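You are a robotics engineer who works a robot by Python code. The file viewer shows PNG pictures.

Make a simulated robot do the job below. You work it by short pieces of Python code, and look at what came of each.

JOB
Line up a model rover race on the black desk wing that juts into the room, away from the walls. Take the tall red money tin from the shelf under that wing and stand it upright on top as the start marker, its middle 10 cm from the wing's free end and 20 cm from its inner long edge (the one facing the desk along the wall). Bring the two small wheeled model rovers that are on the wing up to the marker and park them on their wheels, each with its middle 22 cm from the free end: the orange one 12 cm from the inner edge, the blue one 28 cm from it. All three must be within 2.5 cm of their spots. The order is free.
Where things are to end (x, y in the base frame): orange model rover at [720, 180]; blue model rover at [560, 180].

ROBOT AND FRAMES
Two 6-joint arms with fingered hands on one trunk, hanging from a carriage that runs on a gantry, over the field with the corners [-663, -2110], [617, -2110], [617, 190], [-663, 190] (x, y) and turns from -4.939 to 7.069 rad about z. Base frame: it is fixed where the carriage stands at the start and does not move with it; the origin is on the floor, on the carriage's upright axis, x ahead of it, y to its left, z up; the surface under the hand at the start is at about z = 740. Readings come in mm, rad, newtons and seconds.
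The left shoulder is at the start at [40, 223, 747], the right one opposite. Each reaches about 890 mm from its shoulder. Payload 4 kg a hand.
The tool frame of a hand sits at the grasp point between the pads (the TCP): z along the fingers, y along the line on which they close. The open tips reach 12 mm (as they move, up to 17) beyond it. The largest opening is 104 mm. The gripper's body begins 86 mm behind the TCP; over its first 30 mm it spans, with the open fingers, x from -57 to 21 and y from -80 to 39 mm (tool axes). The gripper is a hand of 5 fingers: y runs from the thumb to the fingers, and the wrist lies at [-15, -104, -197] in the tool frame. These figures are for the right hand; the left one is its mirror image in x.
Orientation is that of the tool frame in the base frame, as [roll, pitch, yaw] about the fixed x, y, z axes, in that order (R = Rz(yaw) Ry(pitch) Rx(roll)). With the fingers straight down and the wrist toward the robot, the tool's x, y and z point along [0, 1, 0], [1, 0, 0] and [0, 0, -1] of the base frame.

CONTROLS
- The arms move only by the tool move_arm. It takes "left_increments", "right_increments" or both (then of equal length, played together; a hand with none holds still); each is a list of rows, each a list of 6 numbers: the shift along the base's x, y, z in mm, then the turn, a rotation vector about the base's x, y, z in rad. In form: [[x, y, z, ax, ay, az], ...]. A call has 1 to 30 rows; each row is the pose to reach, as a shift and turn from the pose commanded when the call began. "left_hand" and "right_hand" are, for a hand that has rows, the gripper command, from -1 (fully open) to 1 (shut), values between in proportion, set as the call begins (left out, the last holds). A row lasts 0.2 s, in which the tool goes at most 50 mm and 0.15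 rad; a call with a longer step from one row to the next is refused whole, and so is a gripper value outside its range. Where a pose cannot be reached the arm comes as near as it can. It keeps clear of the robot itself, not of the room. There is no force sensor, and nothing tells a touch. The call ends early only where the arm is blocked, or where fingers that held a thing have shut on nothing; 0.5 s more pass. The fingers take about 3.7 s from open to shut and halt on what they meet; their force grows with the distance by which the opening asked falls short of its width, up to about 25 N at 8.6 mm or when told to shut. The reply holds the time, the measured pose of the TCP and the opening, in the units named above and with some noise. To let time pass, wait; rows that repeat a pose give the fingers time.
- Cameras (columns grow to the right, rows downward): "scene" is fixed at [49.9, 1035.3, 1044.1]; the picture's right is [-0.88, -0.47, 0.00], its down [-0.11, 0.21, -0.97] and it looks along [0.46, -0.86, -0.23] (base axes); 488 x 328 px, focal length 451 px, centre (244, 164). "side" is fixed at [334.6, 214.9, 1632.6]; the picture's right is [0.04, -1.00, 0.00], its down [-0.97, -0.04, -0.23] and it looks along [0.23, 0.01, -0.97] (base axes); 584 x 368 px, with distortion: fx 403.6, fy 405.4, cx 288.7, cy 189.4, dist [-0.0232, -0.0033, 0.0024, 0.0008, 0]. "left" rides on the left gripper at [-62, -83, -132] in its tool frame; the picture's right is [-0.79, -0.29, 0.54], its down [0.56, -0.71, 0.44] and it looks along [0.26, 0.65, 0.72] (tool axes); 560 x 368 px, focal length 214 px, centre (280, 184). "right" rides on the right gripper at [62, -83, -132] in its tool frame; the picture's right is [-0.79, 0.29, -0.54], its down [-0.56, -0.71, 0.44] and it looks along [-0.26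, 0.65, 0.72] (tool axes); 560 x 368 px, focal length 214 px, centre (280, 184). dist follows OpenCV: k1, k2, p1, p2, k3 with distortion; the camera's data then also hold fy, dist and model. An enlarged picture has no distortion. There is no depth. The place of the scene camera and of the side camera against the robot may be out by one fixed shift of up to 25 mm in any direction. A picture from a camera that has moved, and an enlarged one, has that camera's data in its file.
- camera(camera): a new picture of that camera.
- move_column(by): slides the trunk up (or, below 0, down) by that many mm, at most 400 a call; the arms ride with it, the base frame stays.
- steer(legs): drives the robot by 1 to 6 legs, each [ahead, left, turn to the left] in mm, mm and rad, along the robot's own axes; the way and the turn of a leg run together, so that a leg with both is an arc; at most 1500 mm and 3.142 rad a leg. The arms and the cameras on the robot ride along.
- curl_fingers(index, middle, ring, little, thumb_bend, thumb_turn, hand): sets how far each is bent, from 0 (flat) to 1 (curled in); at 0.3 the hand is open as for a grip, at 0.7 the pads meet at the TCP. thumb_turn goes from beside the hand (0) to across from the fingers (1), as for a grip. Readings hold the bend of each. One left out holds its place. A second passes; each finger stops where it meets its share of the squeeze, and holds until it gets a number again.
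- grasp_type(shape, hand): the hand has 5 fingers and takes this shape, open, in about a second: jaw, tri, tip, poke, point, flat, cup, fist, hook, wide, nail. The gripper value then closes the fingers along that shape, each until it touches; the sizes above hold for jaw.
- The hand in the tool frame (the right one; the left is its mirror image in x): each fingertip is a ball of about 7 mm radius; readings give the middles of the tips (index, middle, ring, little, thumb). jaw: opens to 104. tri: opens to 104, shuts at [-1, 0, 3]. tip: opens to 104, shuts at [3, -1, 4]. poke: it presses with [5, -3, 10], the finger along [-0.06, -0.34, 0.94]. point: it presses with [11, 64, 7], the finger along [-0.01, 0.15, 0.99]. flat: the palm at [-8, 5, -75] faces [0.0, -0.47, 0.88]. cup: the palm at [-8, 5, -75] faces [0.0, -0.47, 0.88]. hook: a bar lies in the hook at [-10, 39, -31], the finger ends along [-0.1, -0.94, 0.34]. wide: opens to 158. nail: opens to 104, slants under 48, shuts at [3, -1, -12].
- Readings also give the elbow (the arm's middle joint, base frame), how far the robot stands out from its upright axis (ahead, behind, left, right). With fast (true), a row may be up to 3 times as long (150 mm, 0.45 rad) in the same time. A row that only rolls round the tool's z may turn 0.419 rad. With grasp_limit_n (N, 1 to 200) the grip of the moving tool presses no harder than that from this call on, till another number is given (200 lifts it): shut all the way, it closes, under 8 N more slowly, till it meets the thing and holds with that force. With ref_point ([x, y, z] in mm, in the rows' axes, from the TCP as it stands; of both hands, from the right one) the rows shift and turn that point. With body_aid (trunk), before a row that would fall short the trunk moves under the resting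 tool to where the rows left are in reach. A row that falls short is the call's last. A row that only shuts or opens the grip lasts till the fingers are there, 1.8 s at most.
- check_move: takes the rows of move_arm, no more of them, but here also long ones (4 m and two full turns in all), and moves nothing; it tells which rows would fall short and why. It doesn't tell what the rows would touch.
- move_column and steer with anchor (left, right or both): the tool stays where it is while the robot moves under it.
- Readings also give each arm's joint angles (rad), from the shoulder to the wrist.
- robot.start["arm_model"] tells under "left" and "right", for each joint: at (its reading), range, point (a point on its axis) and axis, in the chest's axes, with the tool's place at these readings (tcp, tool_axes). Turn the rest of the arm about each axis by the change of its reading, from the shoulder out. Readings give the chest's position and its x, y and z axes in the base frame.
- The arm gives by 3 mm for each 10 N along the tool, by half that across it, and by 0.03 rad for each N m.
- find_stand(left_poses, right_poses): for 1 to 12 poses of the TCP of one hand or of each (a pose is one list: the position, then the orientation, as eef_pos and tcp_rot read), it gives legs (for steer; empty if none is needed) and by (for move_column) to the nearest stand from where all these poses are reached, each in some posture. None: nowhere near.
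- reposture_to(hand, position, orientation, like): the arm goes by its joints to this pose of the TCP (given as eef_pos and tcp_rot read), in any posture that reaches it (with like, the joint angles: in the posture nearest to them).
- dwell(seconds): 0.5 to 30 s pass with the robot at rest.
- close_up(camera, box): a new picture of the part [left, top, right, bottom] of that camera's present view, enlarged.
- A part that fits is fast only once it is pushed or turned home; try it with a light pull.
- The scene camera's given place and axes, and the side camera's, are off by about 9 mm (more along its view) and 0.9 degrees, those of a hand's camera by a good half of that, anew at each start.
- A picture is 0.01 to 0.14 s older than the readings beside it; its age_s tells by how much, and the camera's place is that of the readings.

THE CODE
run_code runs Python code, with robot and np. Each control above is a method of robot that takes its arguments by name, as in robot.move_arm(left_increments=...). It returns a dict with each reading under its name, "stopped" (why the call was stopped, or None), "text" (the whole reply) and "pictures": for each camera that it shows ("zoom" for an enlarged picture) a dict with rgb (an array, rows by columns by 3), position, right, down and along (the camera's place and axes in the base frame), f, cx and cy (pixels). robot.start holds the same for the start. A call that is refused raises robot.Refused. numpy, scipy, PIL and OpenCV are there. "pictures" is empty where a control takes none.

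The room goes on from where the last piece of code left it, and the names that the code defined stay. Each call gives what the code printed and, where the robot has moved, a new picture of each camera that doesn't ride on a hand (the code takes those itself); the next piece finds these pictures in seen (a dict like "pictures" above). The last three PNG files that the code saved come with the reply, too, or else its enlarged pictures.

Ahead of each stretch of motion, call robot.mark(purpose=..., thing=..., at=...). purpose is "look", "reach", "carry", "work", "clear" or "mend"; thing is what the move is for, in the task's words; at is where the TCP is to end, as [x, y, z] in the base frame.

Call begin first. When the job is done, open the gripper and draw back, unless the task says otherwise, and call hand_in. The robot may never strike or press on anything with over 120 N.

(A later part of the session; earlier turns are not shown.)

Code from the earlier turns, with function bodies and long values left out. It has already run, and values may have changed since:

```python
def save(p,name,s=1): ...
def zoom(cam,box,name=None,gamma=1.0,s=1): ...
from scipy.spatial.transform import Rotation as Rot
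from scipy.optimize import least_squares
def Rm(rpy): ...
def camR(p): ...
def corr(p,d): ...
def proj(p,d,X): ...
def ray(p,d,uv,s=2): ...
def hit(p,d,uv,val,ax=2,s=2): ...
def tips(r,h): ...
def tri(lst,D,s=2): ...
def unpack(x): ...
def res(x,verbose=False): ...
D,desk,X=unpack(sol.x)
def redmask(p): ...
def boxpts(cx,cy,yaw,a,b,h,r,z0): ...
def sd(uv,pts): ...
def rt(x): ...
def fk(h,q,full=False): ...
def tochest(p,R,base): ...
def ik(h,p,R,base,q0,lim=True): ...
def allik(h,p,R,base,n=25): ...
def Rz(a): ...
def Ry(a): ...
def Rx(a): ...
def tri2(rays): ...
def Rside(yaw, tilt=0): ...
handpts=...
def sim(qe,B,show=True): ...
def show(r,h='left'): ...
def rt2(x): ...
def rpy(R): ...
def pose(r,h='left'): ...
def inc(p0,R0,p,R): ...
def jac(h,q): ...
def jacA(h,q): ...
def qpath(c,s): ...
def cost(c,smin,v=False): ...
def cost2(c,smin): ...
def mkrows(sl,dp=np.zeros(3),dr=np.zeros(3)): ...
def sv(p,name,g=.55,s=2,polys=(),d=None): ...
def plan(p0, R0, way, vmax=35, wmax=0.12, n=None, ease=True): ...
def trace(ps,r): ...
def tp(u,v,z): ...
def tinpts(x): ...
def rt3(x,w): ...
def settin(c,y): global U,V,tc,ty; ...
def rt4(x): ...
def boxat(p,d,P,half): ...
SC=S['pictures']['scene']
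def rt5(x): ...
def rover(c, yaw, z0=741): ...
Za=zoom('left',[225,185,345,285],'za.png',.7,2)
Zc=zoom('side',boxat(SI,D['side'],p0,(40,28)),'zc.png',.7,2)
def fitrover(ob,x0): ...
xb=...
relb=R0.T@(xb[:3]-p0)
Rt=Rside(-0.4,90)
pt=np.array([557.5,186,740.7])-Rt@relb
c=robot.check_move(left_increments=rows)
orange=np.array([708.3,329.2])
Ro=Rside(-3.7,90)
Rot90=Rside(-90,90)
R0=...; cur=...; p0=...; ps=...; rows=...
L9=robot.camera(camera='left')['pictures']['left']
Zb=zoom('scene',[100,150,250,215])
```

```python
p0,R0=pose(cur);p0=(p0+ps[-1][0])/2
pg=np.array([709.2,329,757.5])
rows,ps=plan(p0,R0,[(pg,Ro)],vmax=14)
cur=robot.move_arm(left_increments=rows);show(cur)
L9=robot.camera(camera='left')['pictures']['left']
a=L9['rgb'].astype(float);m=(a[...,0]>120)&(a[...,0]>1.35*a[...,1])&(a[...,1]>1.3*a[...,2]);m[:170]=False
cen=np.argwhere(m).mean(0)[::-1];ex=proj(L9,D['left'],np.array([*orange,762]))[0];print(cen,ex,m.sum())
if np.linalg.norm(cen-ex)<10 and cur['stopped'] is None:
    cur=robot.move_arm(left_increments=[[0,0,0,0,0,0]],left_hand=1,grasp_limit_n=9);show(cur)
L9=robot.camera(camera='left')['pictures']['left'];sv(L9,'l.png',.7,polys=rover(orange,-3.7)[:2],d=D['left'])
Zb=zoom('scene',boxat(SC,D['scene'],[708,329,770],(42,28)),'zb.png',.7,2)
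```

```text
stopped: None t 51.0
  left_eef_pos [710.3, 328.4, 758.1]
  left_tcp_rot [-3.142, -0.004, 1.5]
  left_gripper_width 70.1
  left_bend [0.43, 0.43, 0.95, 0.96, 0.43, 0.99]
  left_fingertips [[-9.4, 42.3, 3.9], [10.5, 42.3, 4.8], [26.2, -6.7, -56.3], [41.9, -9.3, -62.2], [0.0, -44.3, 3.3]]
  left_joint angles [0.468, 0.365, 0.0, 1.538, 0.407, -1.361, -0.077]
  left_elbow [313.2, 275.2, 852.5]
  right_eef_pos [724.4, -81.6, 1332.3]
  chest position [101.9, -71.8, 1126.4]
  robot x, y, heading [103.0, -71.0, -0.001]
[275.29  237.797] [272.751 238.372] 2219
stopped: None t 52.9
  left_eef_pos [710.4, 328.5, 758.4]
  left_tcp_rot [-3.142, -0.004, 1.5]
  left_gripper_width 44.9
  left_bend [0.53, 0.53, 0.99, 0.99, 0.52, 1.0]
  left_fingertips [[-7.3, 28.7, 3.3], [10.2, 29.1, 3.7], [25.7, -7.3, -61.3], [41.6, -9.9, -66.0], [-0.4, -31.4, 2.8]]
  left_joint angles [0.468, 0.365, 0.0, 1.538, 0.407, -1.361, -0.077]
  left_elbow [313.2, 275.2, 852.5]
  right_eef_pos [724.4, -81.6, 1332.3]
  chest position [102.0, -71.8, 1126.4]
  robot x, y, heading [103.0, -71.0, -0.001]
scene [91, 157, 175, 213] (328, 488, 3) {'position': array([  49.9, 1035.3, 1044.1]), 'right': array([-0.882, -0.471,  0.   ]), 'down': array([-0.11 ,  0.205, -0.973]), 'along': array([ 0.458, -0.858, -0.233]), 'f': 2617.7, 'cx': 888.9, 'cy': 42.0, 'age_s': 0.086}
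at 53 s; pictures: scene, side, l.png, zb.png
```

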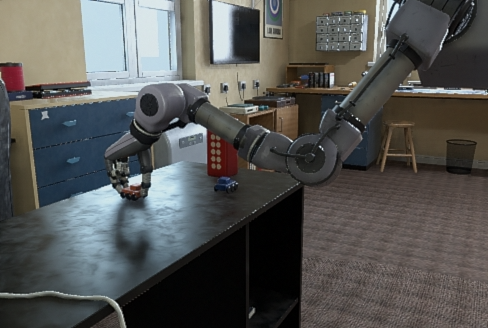

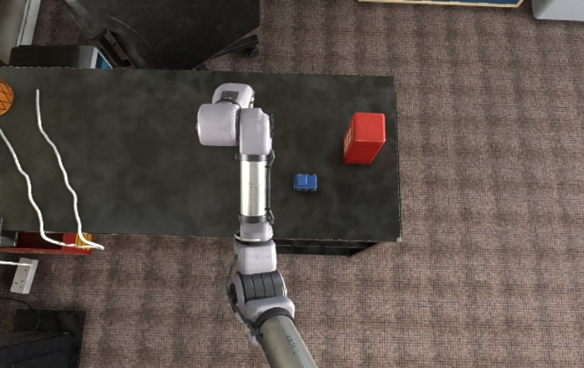

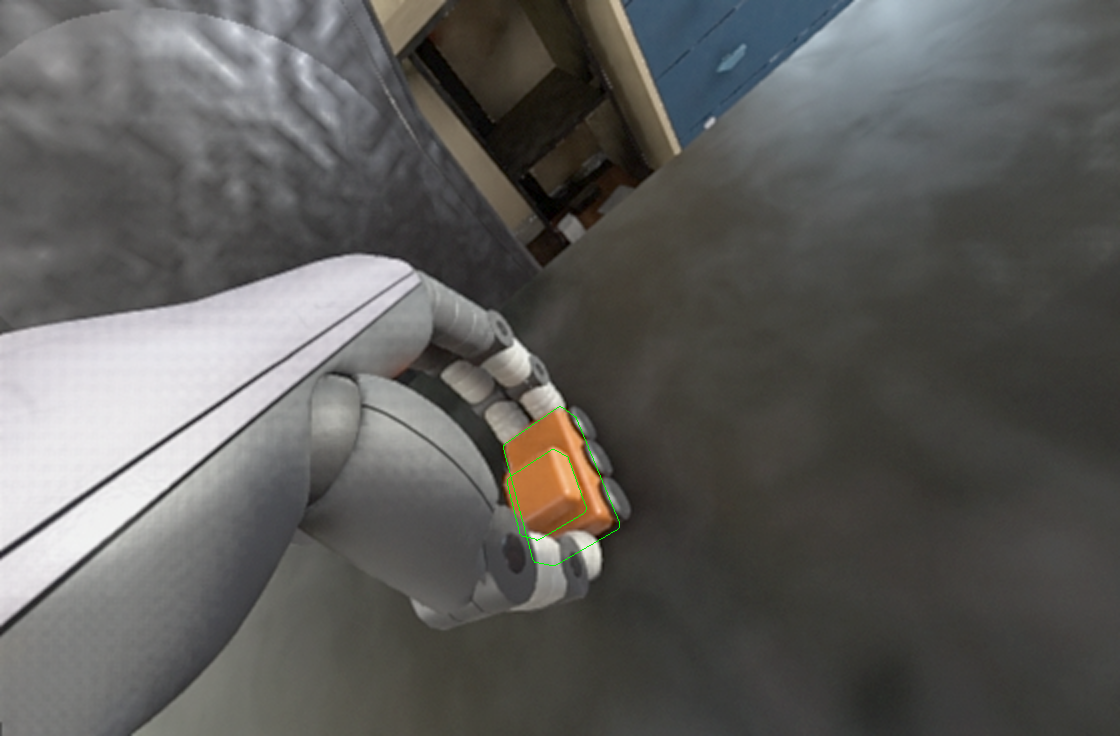

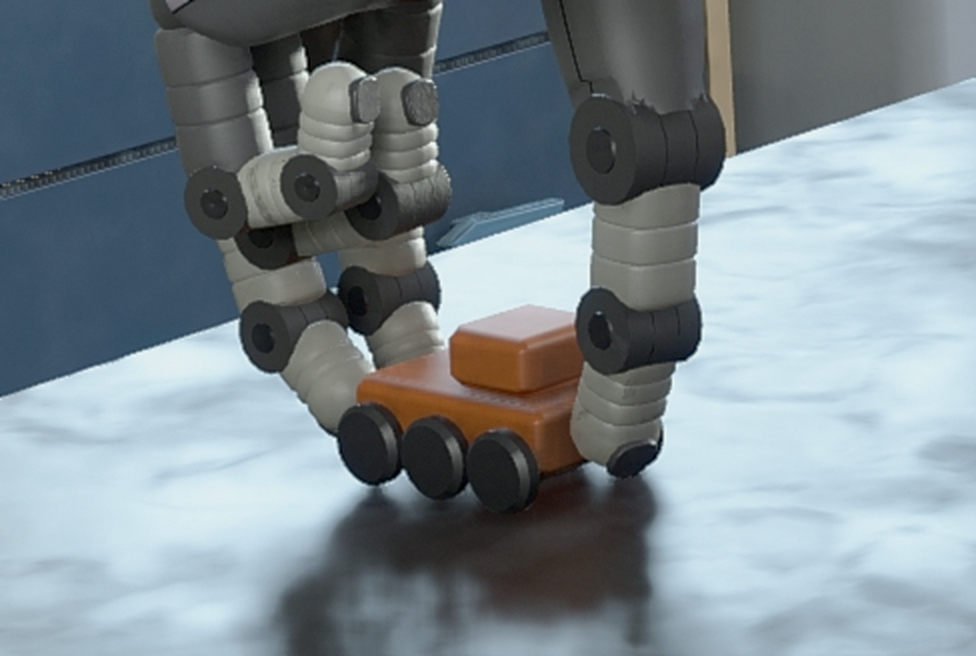

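```python
p0,R0=pose(cur);relo=R0.T@(np.array([708.6,329.3,741])-p0)
Rt=Rside(-90,90);pt=np.array([717.5,186,740.8])-Rt@relo
rows,ps=plan(p0,R0,[(p0+[0,-2,14],Rside(-5,90)),((712,295,782),Rside(-24,90)),((716,215,782),Rside(-74,90)),(pt+[0,2,13],Rside(-89.5,90)),(pt,Rt)],vmax=20,wmax=0.135)
c=robot.check_move(left_increments=rows);print(len(rows),pt,c['text'])
lo,hi=np.array([606,36,741]),np.array([668,98,893])
print('clear of tin',min(np.linalg.norm(np.maximum(0,np.maximum(lo-H,H-hi)),axis=1).min() for H in [p+handpts@R.T for p,R in ps]))
if c['text'].startswith('every row'):
    robot.mark(purpose='carry',thing='orange model rover',at=pt.tolist())
    cur=robot.move_arm(left_increments=rows);show(cur)
    L9=robot.camera(camera='left')['pictures']['left'];sv(L9,'l.png',.7,polys=rover([717.5,186],-90)[:2],d=D['left'])
    Zb=zoom('scene',boxat(SC,D['scene'],[717,186,770],(42,28)));sv(Zb,'zb.png',.7,polys=rover([717.5,186],-90)[1:4],d=D['scene'])
```

```text
15 [716.899 184.141 758.202] every row is in reach
left fingertips at the last pose, as now bent (base frame): [[708.0, 156.0, 754.0], [726.0, 156.0, 754.0], [741.0, 192.0, 819.0], [757.0, 195.0, 824.0], [716.0, 216.0, 755.0]]
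clear of tin 42.52606501581154
stopped: None t 56.4
  left_eef_pos [715.3, 184.7, 758.0]
  left_tcp_rot [-3.141, -0.007, 0.005]
  left_gripper_width 43.8
  left_bend [0.53, 0.53, 1.0, 1.0, 0.53, 1.0]
  left_fingertips [[-7.3, 28.7, 3.3], [10.2, 29.1, 3.7], [27.6, -3.6, -65.7], [43.1, -6.9, -70.3], [-0.4, -31.4, 2.8]]
  left_joint angles [0.864, 0.166, 0.0, 1.005, 0.789, -1.859, -1.456]
  left_elbow [418.3, 207.1, 930.7]
  right_eef_pos [724.5, -81.5, 1332.4]
  chest position [102.0, -71.8, 1126.4]
  robot x, y, heading [103.0, -71.0, -0.001]
scene [128, 143, 212, 199] (328, 488, 3) {'position': array([  49.9, 1035.3, 1044.1]), 'right': array([-0.882, -0.471,  0.   ]), 'down': array([-0.11 ,  0.205, -0.973]), 'along': array([ 0.458, -0.858, -0.233]), 'f': 2617.7, 'cx': 673.9, 'cy': 123.3, 'age_s': 0.065}
at 56 s; pictures: scene, side, l.png, zb.png
```

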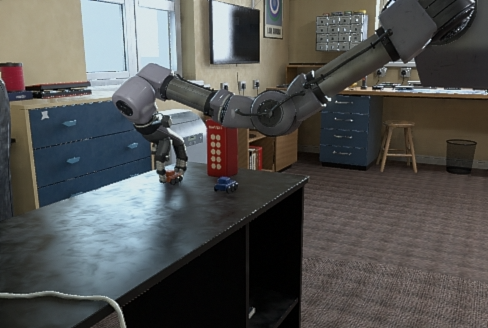

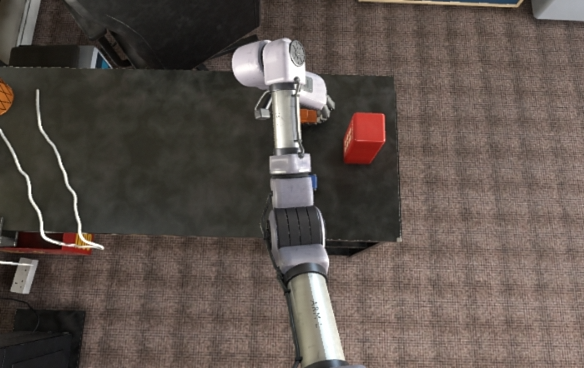

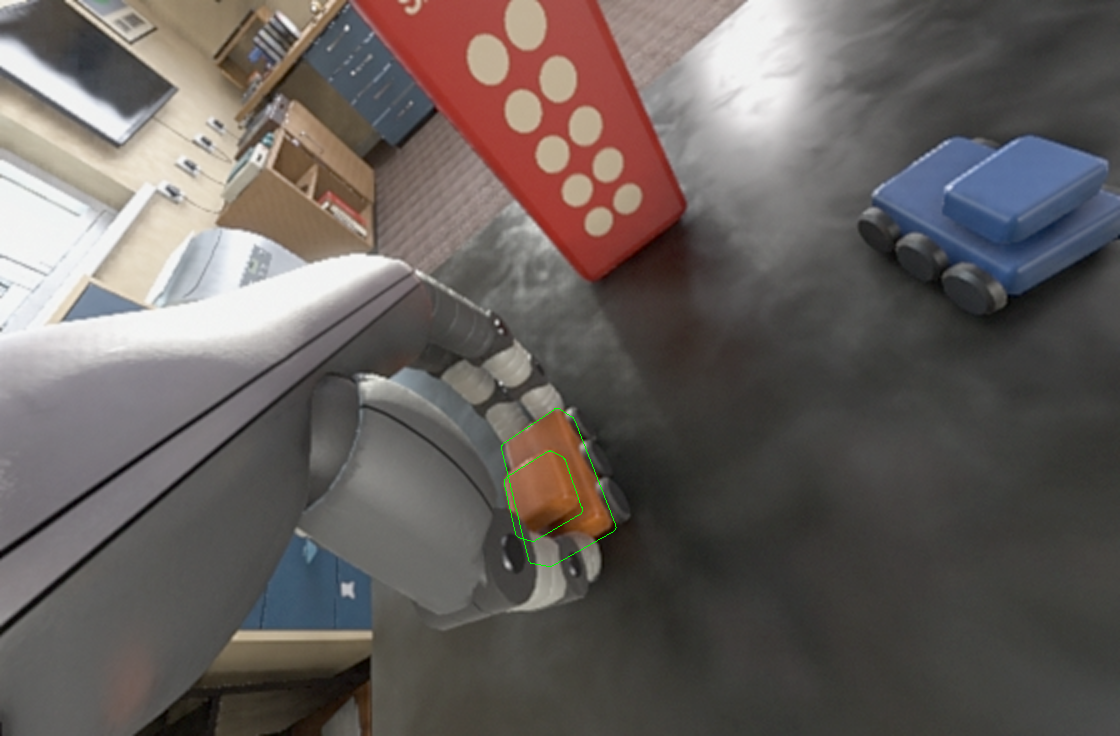

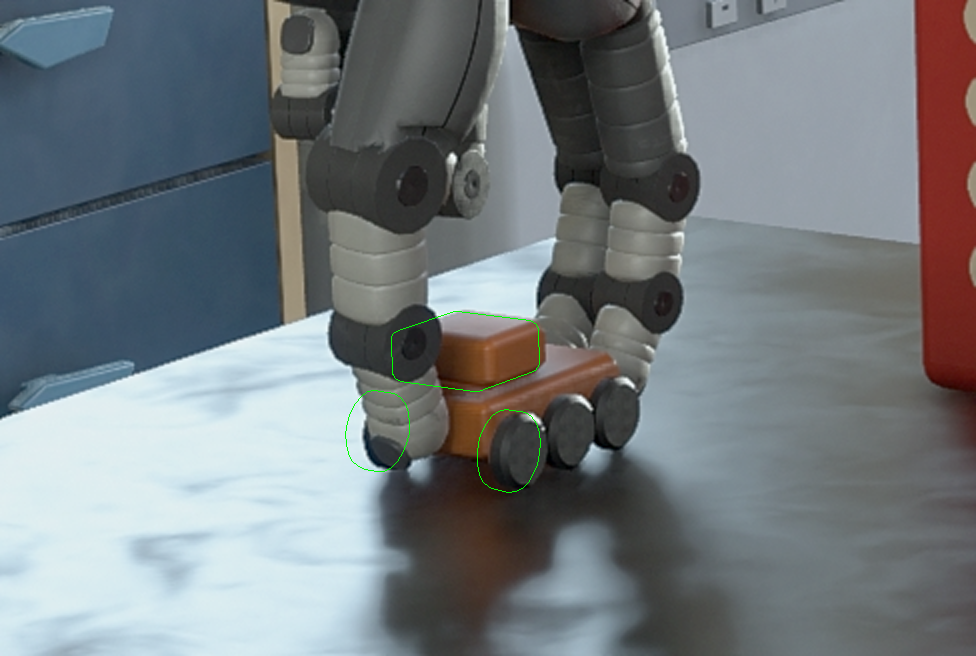

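```python
p0,R0=pose(cur);pe=np.array([610,370,880.])
rows,ps=plan(p0,R0,[(p0+[0,0,36],Rt),((700,212,825),Rside(-85,82)),(pe,Rside(-65,68))],vmax=30,wmax=0.11)
c=robot.check_move(left_increments=rows);print(len(rows),c['text']);trace(ps,cur)
print('clear of tin',min(np.linalg.norm(np.maximum(0,np.maximum(lo-H,H-hi)),axis=1).min() for H in [p+handpts@R.T for p,R in ps]))
if c['text'].startswith('every row'):
    robot.mark(purpose='clear',thing='orange model rover',at=pe.tolist())
    cur=robot.move_arm(left_increments=[[0,0,0,0,0,0]],left_hand=-0.35);show(cur)
    if cur['left_gripper_width']>62:
        cur=robot.move_arm(left_increments=rows,left_hand=-1);show(cur)
    Zc=zoom('side',[250,60,430,250],'zc.png',.7,2)
    Zb=zoom('scene',[140,105,320,215],'zb.png',.7,2)
    Zs=zoom('scene',[230,235,320,328],'zs.png',0.45,2)
```

```text
12 left hand would fall short: row 4, 5, 6, 7, 8, 9, 10, 11, 12 (row 4: joint 5 at its end (1 is at the shoulder); short by 20.0 mm and 0.07 rad; the last pose is in reach with the trunk moved by -50.0 mm; with body_aid the robot looks for a place from which the rows are in reach)
left fingertips at the last pose, as now bent (base frame): [[614.0, 340.0, 879.0], [630.0, 347.0, 872.0], [654.0, 395.0, 931.0], [668.0, 404.0, 929.0], [596.0, 398.0, 877.0]]
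[715. 185. 770.] [ 0.87  0.17  0.    1.04  0.8  -1.89 -1.43] 0.0 [420. 209. 930.] [728. 290. 967.]
[715. 185. 793.] [ 0.89  0.17  0.    1.08  0.82 -1.94 -1.39] 0.0 [424. 211. 935.] [730. 290. 991.]
[708. 198. 815.] [ 0.93  0.2   0.    1.06  0.85 -2.   -1.3 ] 0.0 [430. 221. 948.] [ 733.  305. 1010.]
[696. 219. 829.] [ 0.94  0.26  0.    1.04  0.92 -2.01 -1.21] 0.06 [429. 239. 955.] [ 730.  333. 1015.]
[683. 242. 843.] [ 0.89  0.34  0.    1.14  1.03 -2.01 -1.08] 0.111 [413. 265. 946.] [ 710.  364. 1022.]
[670. 265. 855.] [ 0.84  0.43  0.    1.24  1.16 -2.01 -0.96] 0.14 [395. 294. 939.] [ 687.  393. 1030.]
[656. 289. 865.] [ 0.8   0.51  0.    1.3   1.26 -2.01 -0.86] 0.15 [378. 320. 939.] [ 668.  420. 1039.]
[642. 314. 873.] [ 0.77  0.59  0.    1.32  1.35 -2.01 -0.8 ] 0.146 [363. 343. 943.] [ 651.  446. 1046.]
[629. 336. 877.] [ 0.76  0.66  0.    1.33  1.41 -2.01 -0.77] 0.133 [351. 361. 949.] [ 638.  469. 1050.]
[620. 353. 879.] [ 0.75  0.7   0.    1.32  1.44 -2.01 -0.76] 0.118 [343. 373. 954.] [ 628.  486. 1053.]
[613. 364. 880.] [ 0.74  0.73  0.    1.31  1.46 -2.01 -0.76] 0.107 [337. 381. 957.] [ 622.  498. 1054.]
[610. 370. 880.] [ 0.74  0.74  0.    1.31  1.47 -2.01 -0.76] 0.101 [334. 384. 959.] [ 619.  503. 1054.]
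clear of tin 41.437714646643784
at 56 s; pictures: scene, side
```

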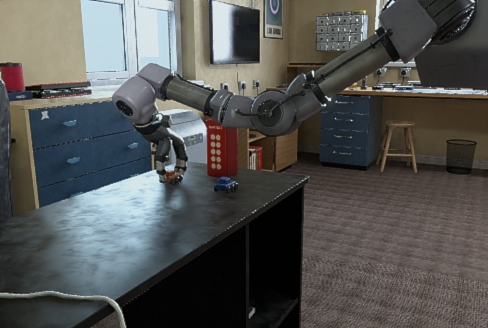

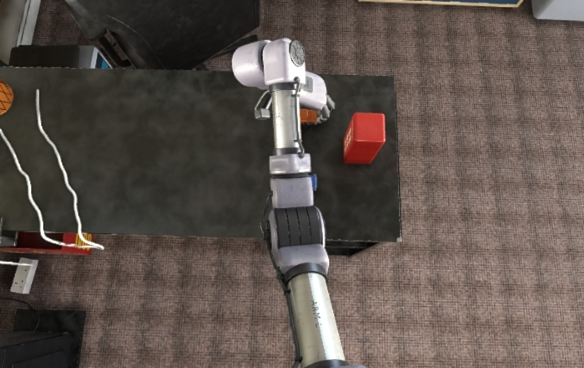

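```python
pe=np.array([620,360,880.])
rows,ps=plan(p0,R0,[(p0+[0,0,36],Rt),((703,210,825),Rside(-84,97)),(pe,Rside(-55,108))],vmax=30,wmax=0.11)
c=robot.check_move(left_increments=rows);print(len(rows),c['text']);trace(ps,cur)
print('clear of tin',min(np.linalg.norm(np.maximum(0,np.maximum(lo-H,H-hi)),axis=1).min() for H in [p+handpts@R.T for p,R in ps]))
if c['text'].startswith('every row'):
    robot.mark(purpose='clear',thing='orange model rover',at=pe.tolist())
    cur=robot.move_arm(left_increments=[[0,0,0,0,0,0]],left_hand=-0.35);show(cur)
    if cur['left_gripper_width']>62:
        cur=robot.move_arm(left_increments=rows,left_hand=-1);show(cur)
    Zc=zoom('side',[250,60,430,250],'zc.png',.7,2)
    Zb=zoom('scene',[140,105,320,215],'zb.png',.7,2)
    Zs=zoom('scene',[230,235,320,328],'zs.png',0.45,2)
```

```text
12 every row is in reach
left fingertips at the last pose, as now bent (base frame): [[632.0, 333.0, 873.0], [646.0, 342.0, 879.0], [623.0, 366.0, 951.0], [632.0, 377.0, 960.0], [603.0, 386.0, 877.0]]
[715. 185. 769.] [ 0.87  0.17  0.    1.03  0.8  -1.89 -1.43] 0.0 [421. 209. 931.] [729. 290. 967.]
[715. 185. 792.] [ 0.88  0.17  0.    1.08  0.82 -1.93 -1.39] 0.0 [423. 211. 935.] [730. 290. 989.]
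[710. 196. 814.] [ 0.82  0.22  0.    1.27  0.87 -1.94 -1.3 ] 0.0 [408. 226. 919.] [ 706.  301. 1012.]
[701. 215. 828.] [ 0.74  0.29  0.    1.44  0.94 -1.91 -1.21] 0.0 [387. 248. 903.] [ 676.  318. 1026.]
[689. 237. 842.] [ 0.67  0.37  0.    1.58  1.   -1.86 -1.12] 0.0 [366. 275. 894.] [ 647.  336. 1039.]
[677. 259. 855.] [ 0.61  0.46  0.    1.69  1.05 -1.8  -1.03] 0.0 [344. 304. 891.] [ 619.  352. 1050.]
[665. 282. 865.] [ 0.55  0.56  0.    1.79  1.1  -1.72 -0.94] 0.0 [319. 335. 893.] [ 593.  369. 1059.]
[651. 306. 873.] [ 0.48  0.68  0.    1.86  1.15 -1.63 -0.86] 0.0 [292. 367. 902.] [ 568.  384. 1066.]
[639. 327. 877.] [ 0.4   0.79  0.    1.91  1.19 -1.53 -0.79] 0.0 [265. 396. 916.] [ 548.  398. 1070.]
[629. 344. 879.] [ 0.34  0.88  0.    1.94  1.22 -1.44 -0.73] 0.0 [244. 417. 931.] [ 534.  409. 1071.]
[623. 355. 880.] [ 0.3   0.95  0.    1.96  1.24 -1.38 -0.7 ] 0.0 [230. 431. 943.] [ 525.  416. 1072.]
[620. 360. 880.] [ 0.28  0.98  0.    1.96  1.25 -1.35 -0.68] 0.0 [223. 437. 951.] [ 521.  419. 1072.]
clear of tin 41.43653350925351
stopped: None t 58.0
  left_eef_pos [714.9, 184.8, 757.8]
  left_tcp_rot [3.141, -0.005, 0.005]
  left_gripper_width 70.2
  left_bend [0.43, 0.43, 0.95, 0.97, 0.43, 0.99]
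  left_fingertips [[-9.4, 41.9, 4.1], [9.6, 42.3, 3.7], [25.5, -7.3, -56.3], [42.6, -8.9, -62.1], [1.1, -43.6, 3.2]]
  left_joint angles [0.862, 0.168, 0.0, 1.007, 0.791, -1.859, -1.454]
  left_elbow [417.9, 205.4, 930.4]
  right_eef_pos [724.4, -81.6, 1332.3]
  chest position [101.9, -71.8, 1126.4]
  robot x, y, heading [103.0, -71.0, -0.001]
stopped: None t 60.8
  left_eef_pos [620.5, 358.9, 878.8]
  left_tcp_rot [-3.141, -0.308, 0.611]
  left_gripper_width 97.2
  left_bend [0.3, 0.3, 0.95, 0.96, 0.34, 0.98]
  left_fingertips [[-10.8, 58.2, 2.6], [10.1, 58.6, 4.2], [25.9, -7.5, -55.0], [41.7, -10.4, -62.3], [0.1, -58.5, 2.9]]
  left_joint angles [0.286, 0.97, 0.0, 1.955, 1.251, -1.365, -0.684]
  left_elbow [228.6, 434.5, 951.0]
  right_eef_pos [724.4, -81.5, 1332.2]
  chest position [101.9, -71.7, 1126.4]
  robot x, y, heading [103.0, -71.0, -0.001]
side [250, 60, 430, 250] (372, 584, 3) {'position': array([ 334.6,  214.9, 1632.6]), 'right': array([ 0.04 , -0.999,  0.   ]), 'down': array([-0.973, -0.039, -0.227]), 'along': array([ 0.227,  0.009, -0.974]), 'f': 789.6, 'cx': 190.9, 'cy': 254.0, 'age_s': 0.091}
scene [140, 105, 320, 215] (328, 488, 3) {'position': array([  49.9, 1035.3, 1044.1]), 'right': array([-0.882, -0.471,  0.   ]), 'down': array([-0.11 ,  0.205, -0.973]), 'along': array([ 0.458, -0.858, -0.233]), 'f': 1221.6, 'cx': 282.0, 'cy': 174.8, 'age_s': 0.073}
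scene [230, 235, 320, 328] (328, 488, 3) {'position': array([  49.9, 1035.3, 1044.1]), 'right': array([-0.882, -0.471,  0.   ]), 'down': array([-0.11 ,  0.205, -0.973]), 'along': array([ 0.458, -0.858, -0.233]), 'f': 1589.2, 'cx': 134.7, 'cy': -250.4, 'age_s': 0.085}
at 62 s; pictures: scene, side, zc.png, zb.png, zs.png
```

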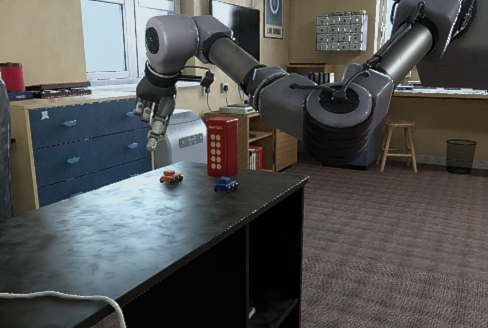

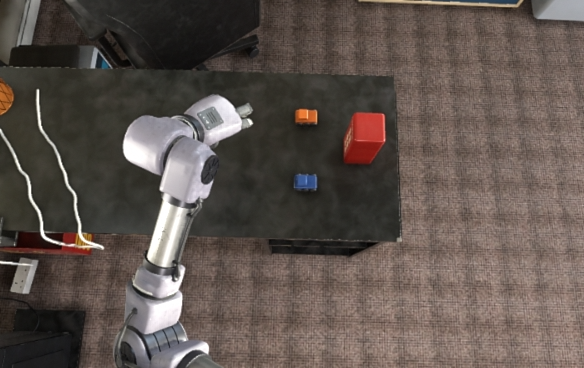

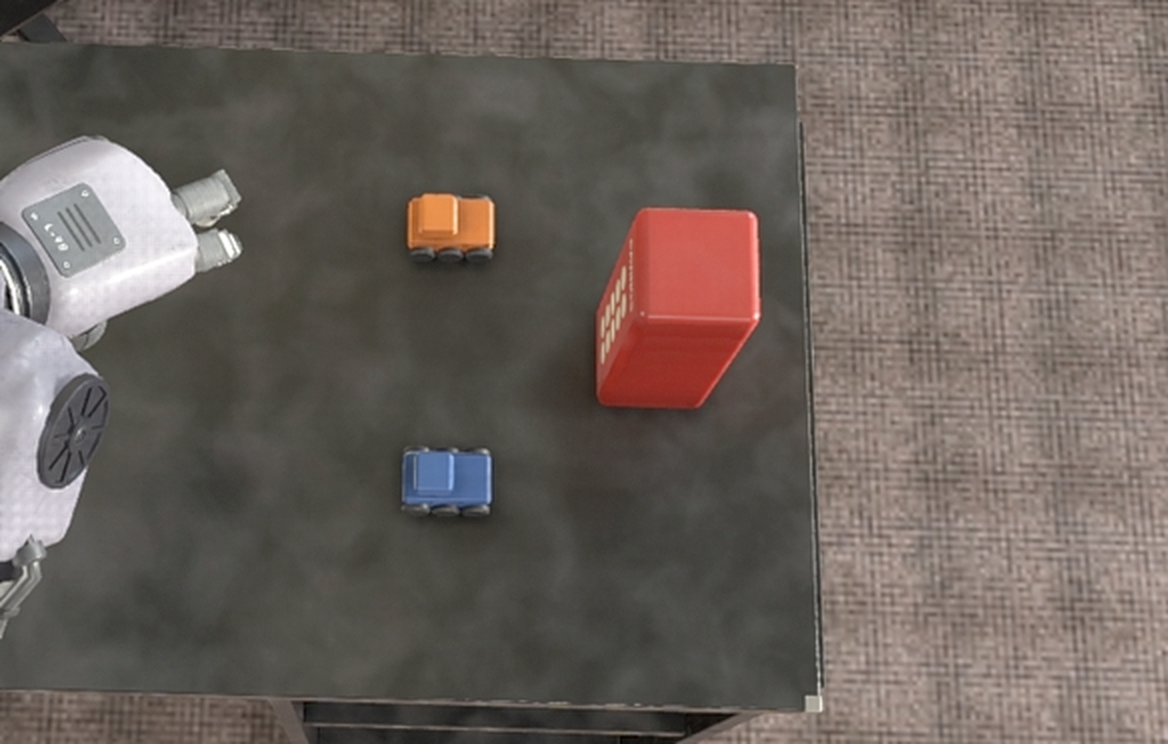

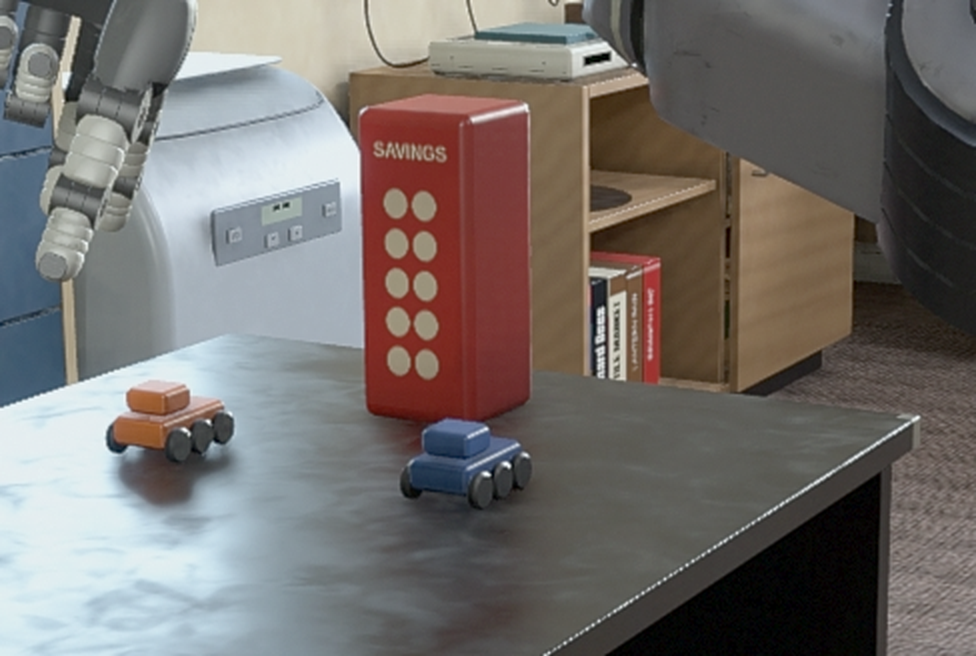

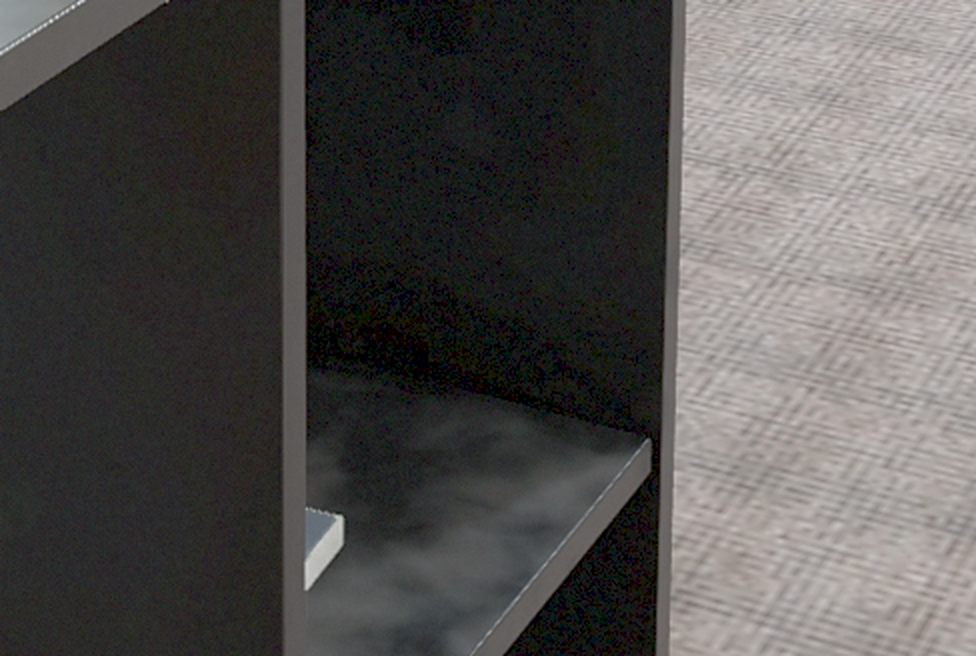

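```python
fc=hit(Zc,D['side'],(797,65),741);nc=hit(Zc,D['side'],(822,708),741);ye=(fc[1]+nc[1])/2;print(fc,nc)
for nm,uv,z in [('orange',(452,219),761),('blue',(448,475),761),('tin',(698,264),892)]:
    q=hit(Zc,D['side'],uv,z);print(nm,q[:2].round(1),'from free end',round(q[1]-ye),'from inner edge',round(fc[0]-q[0]))
```

```text
[834.493 -29.22  741.   ] [433.592 -29.661 741.   ]
orange [715.7 185.3] from free end 215 from inner edge 119
blue [558.3 184.9] from free end 214 from inner edge 276
tin [636.9  66.8] from free end 96 from inner edge 198
at 62 s; pictures: none, as the robot has not moved
```

Request:
hand_in()

```text
Handed in.
```

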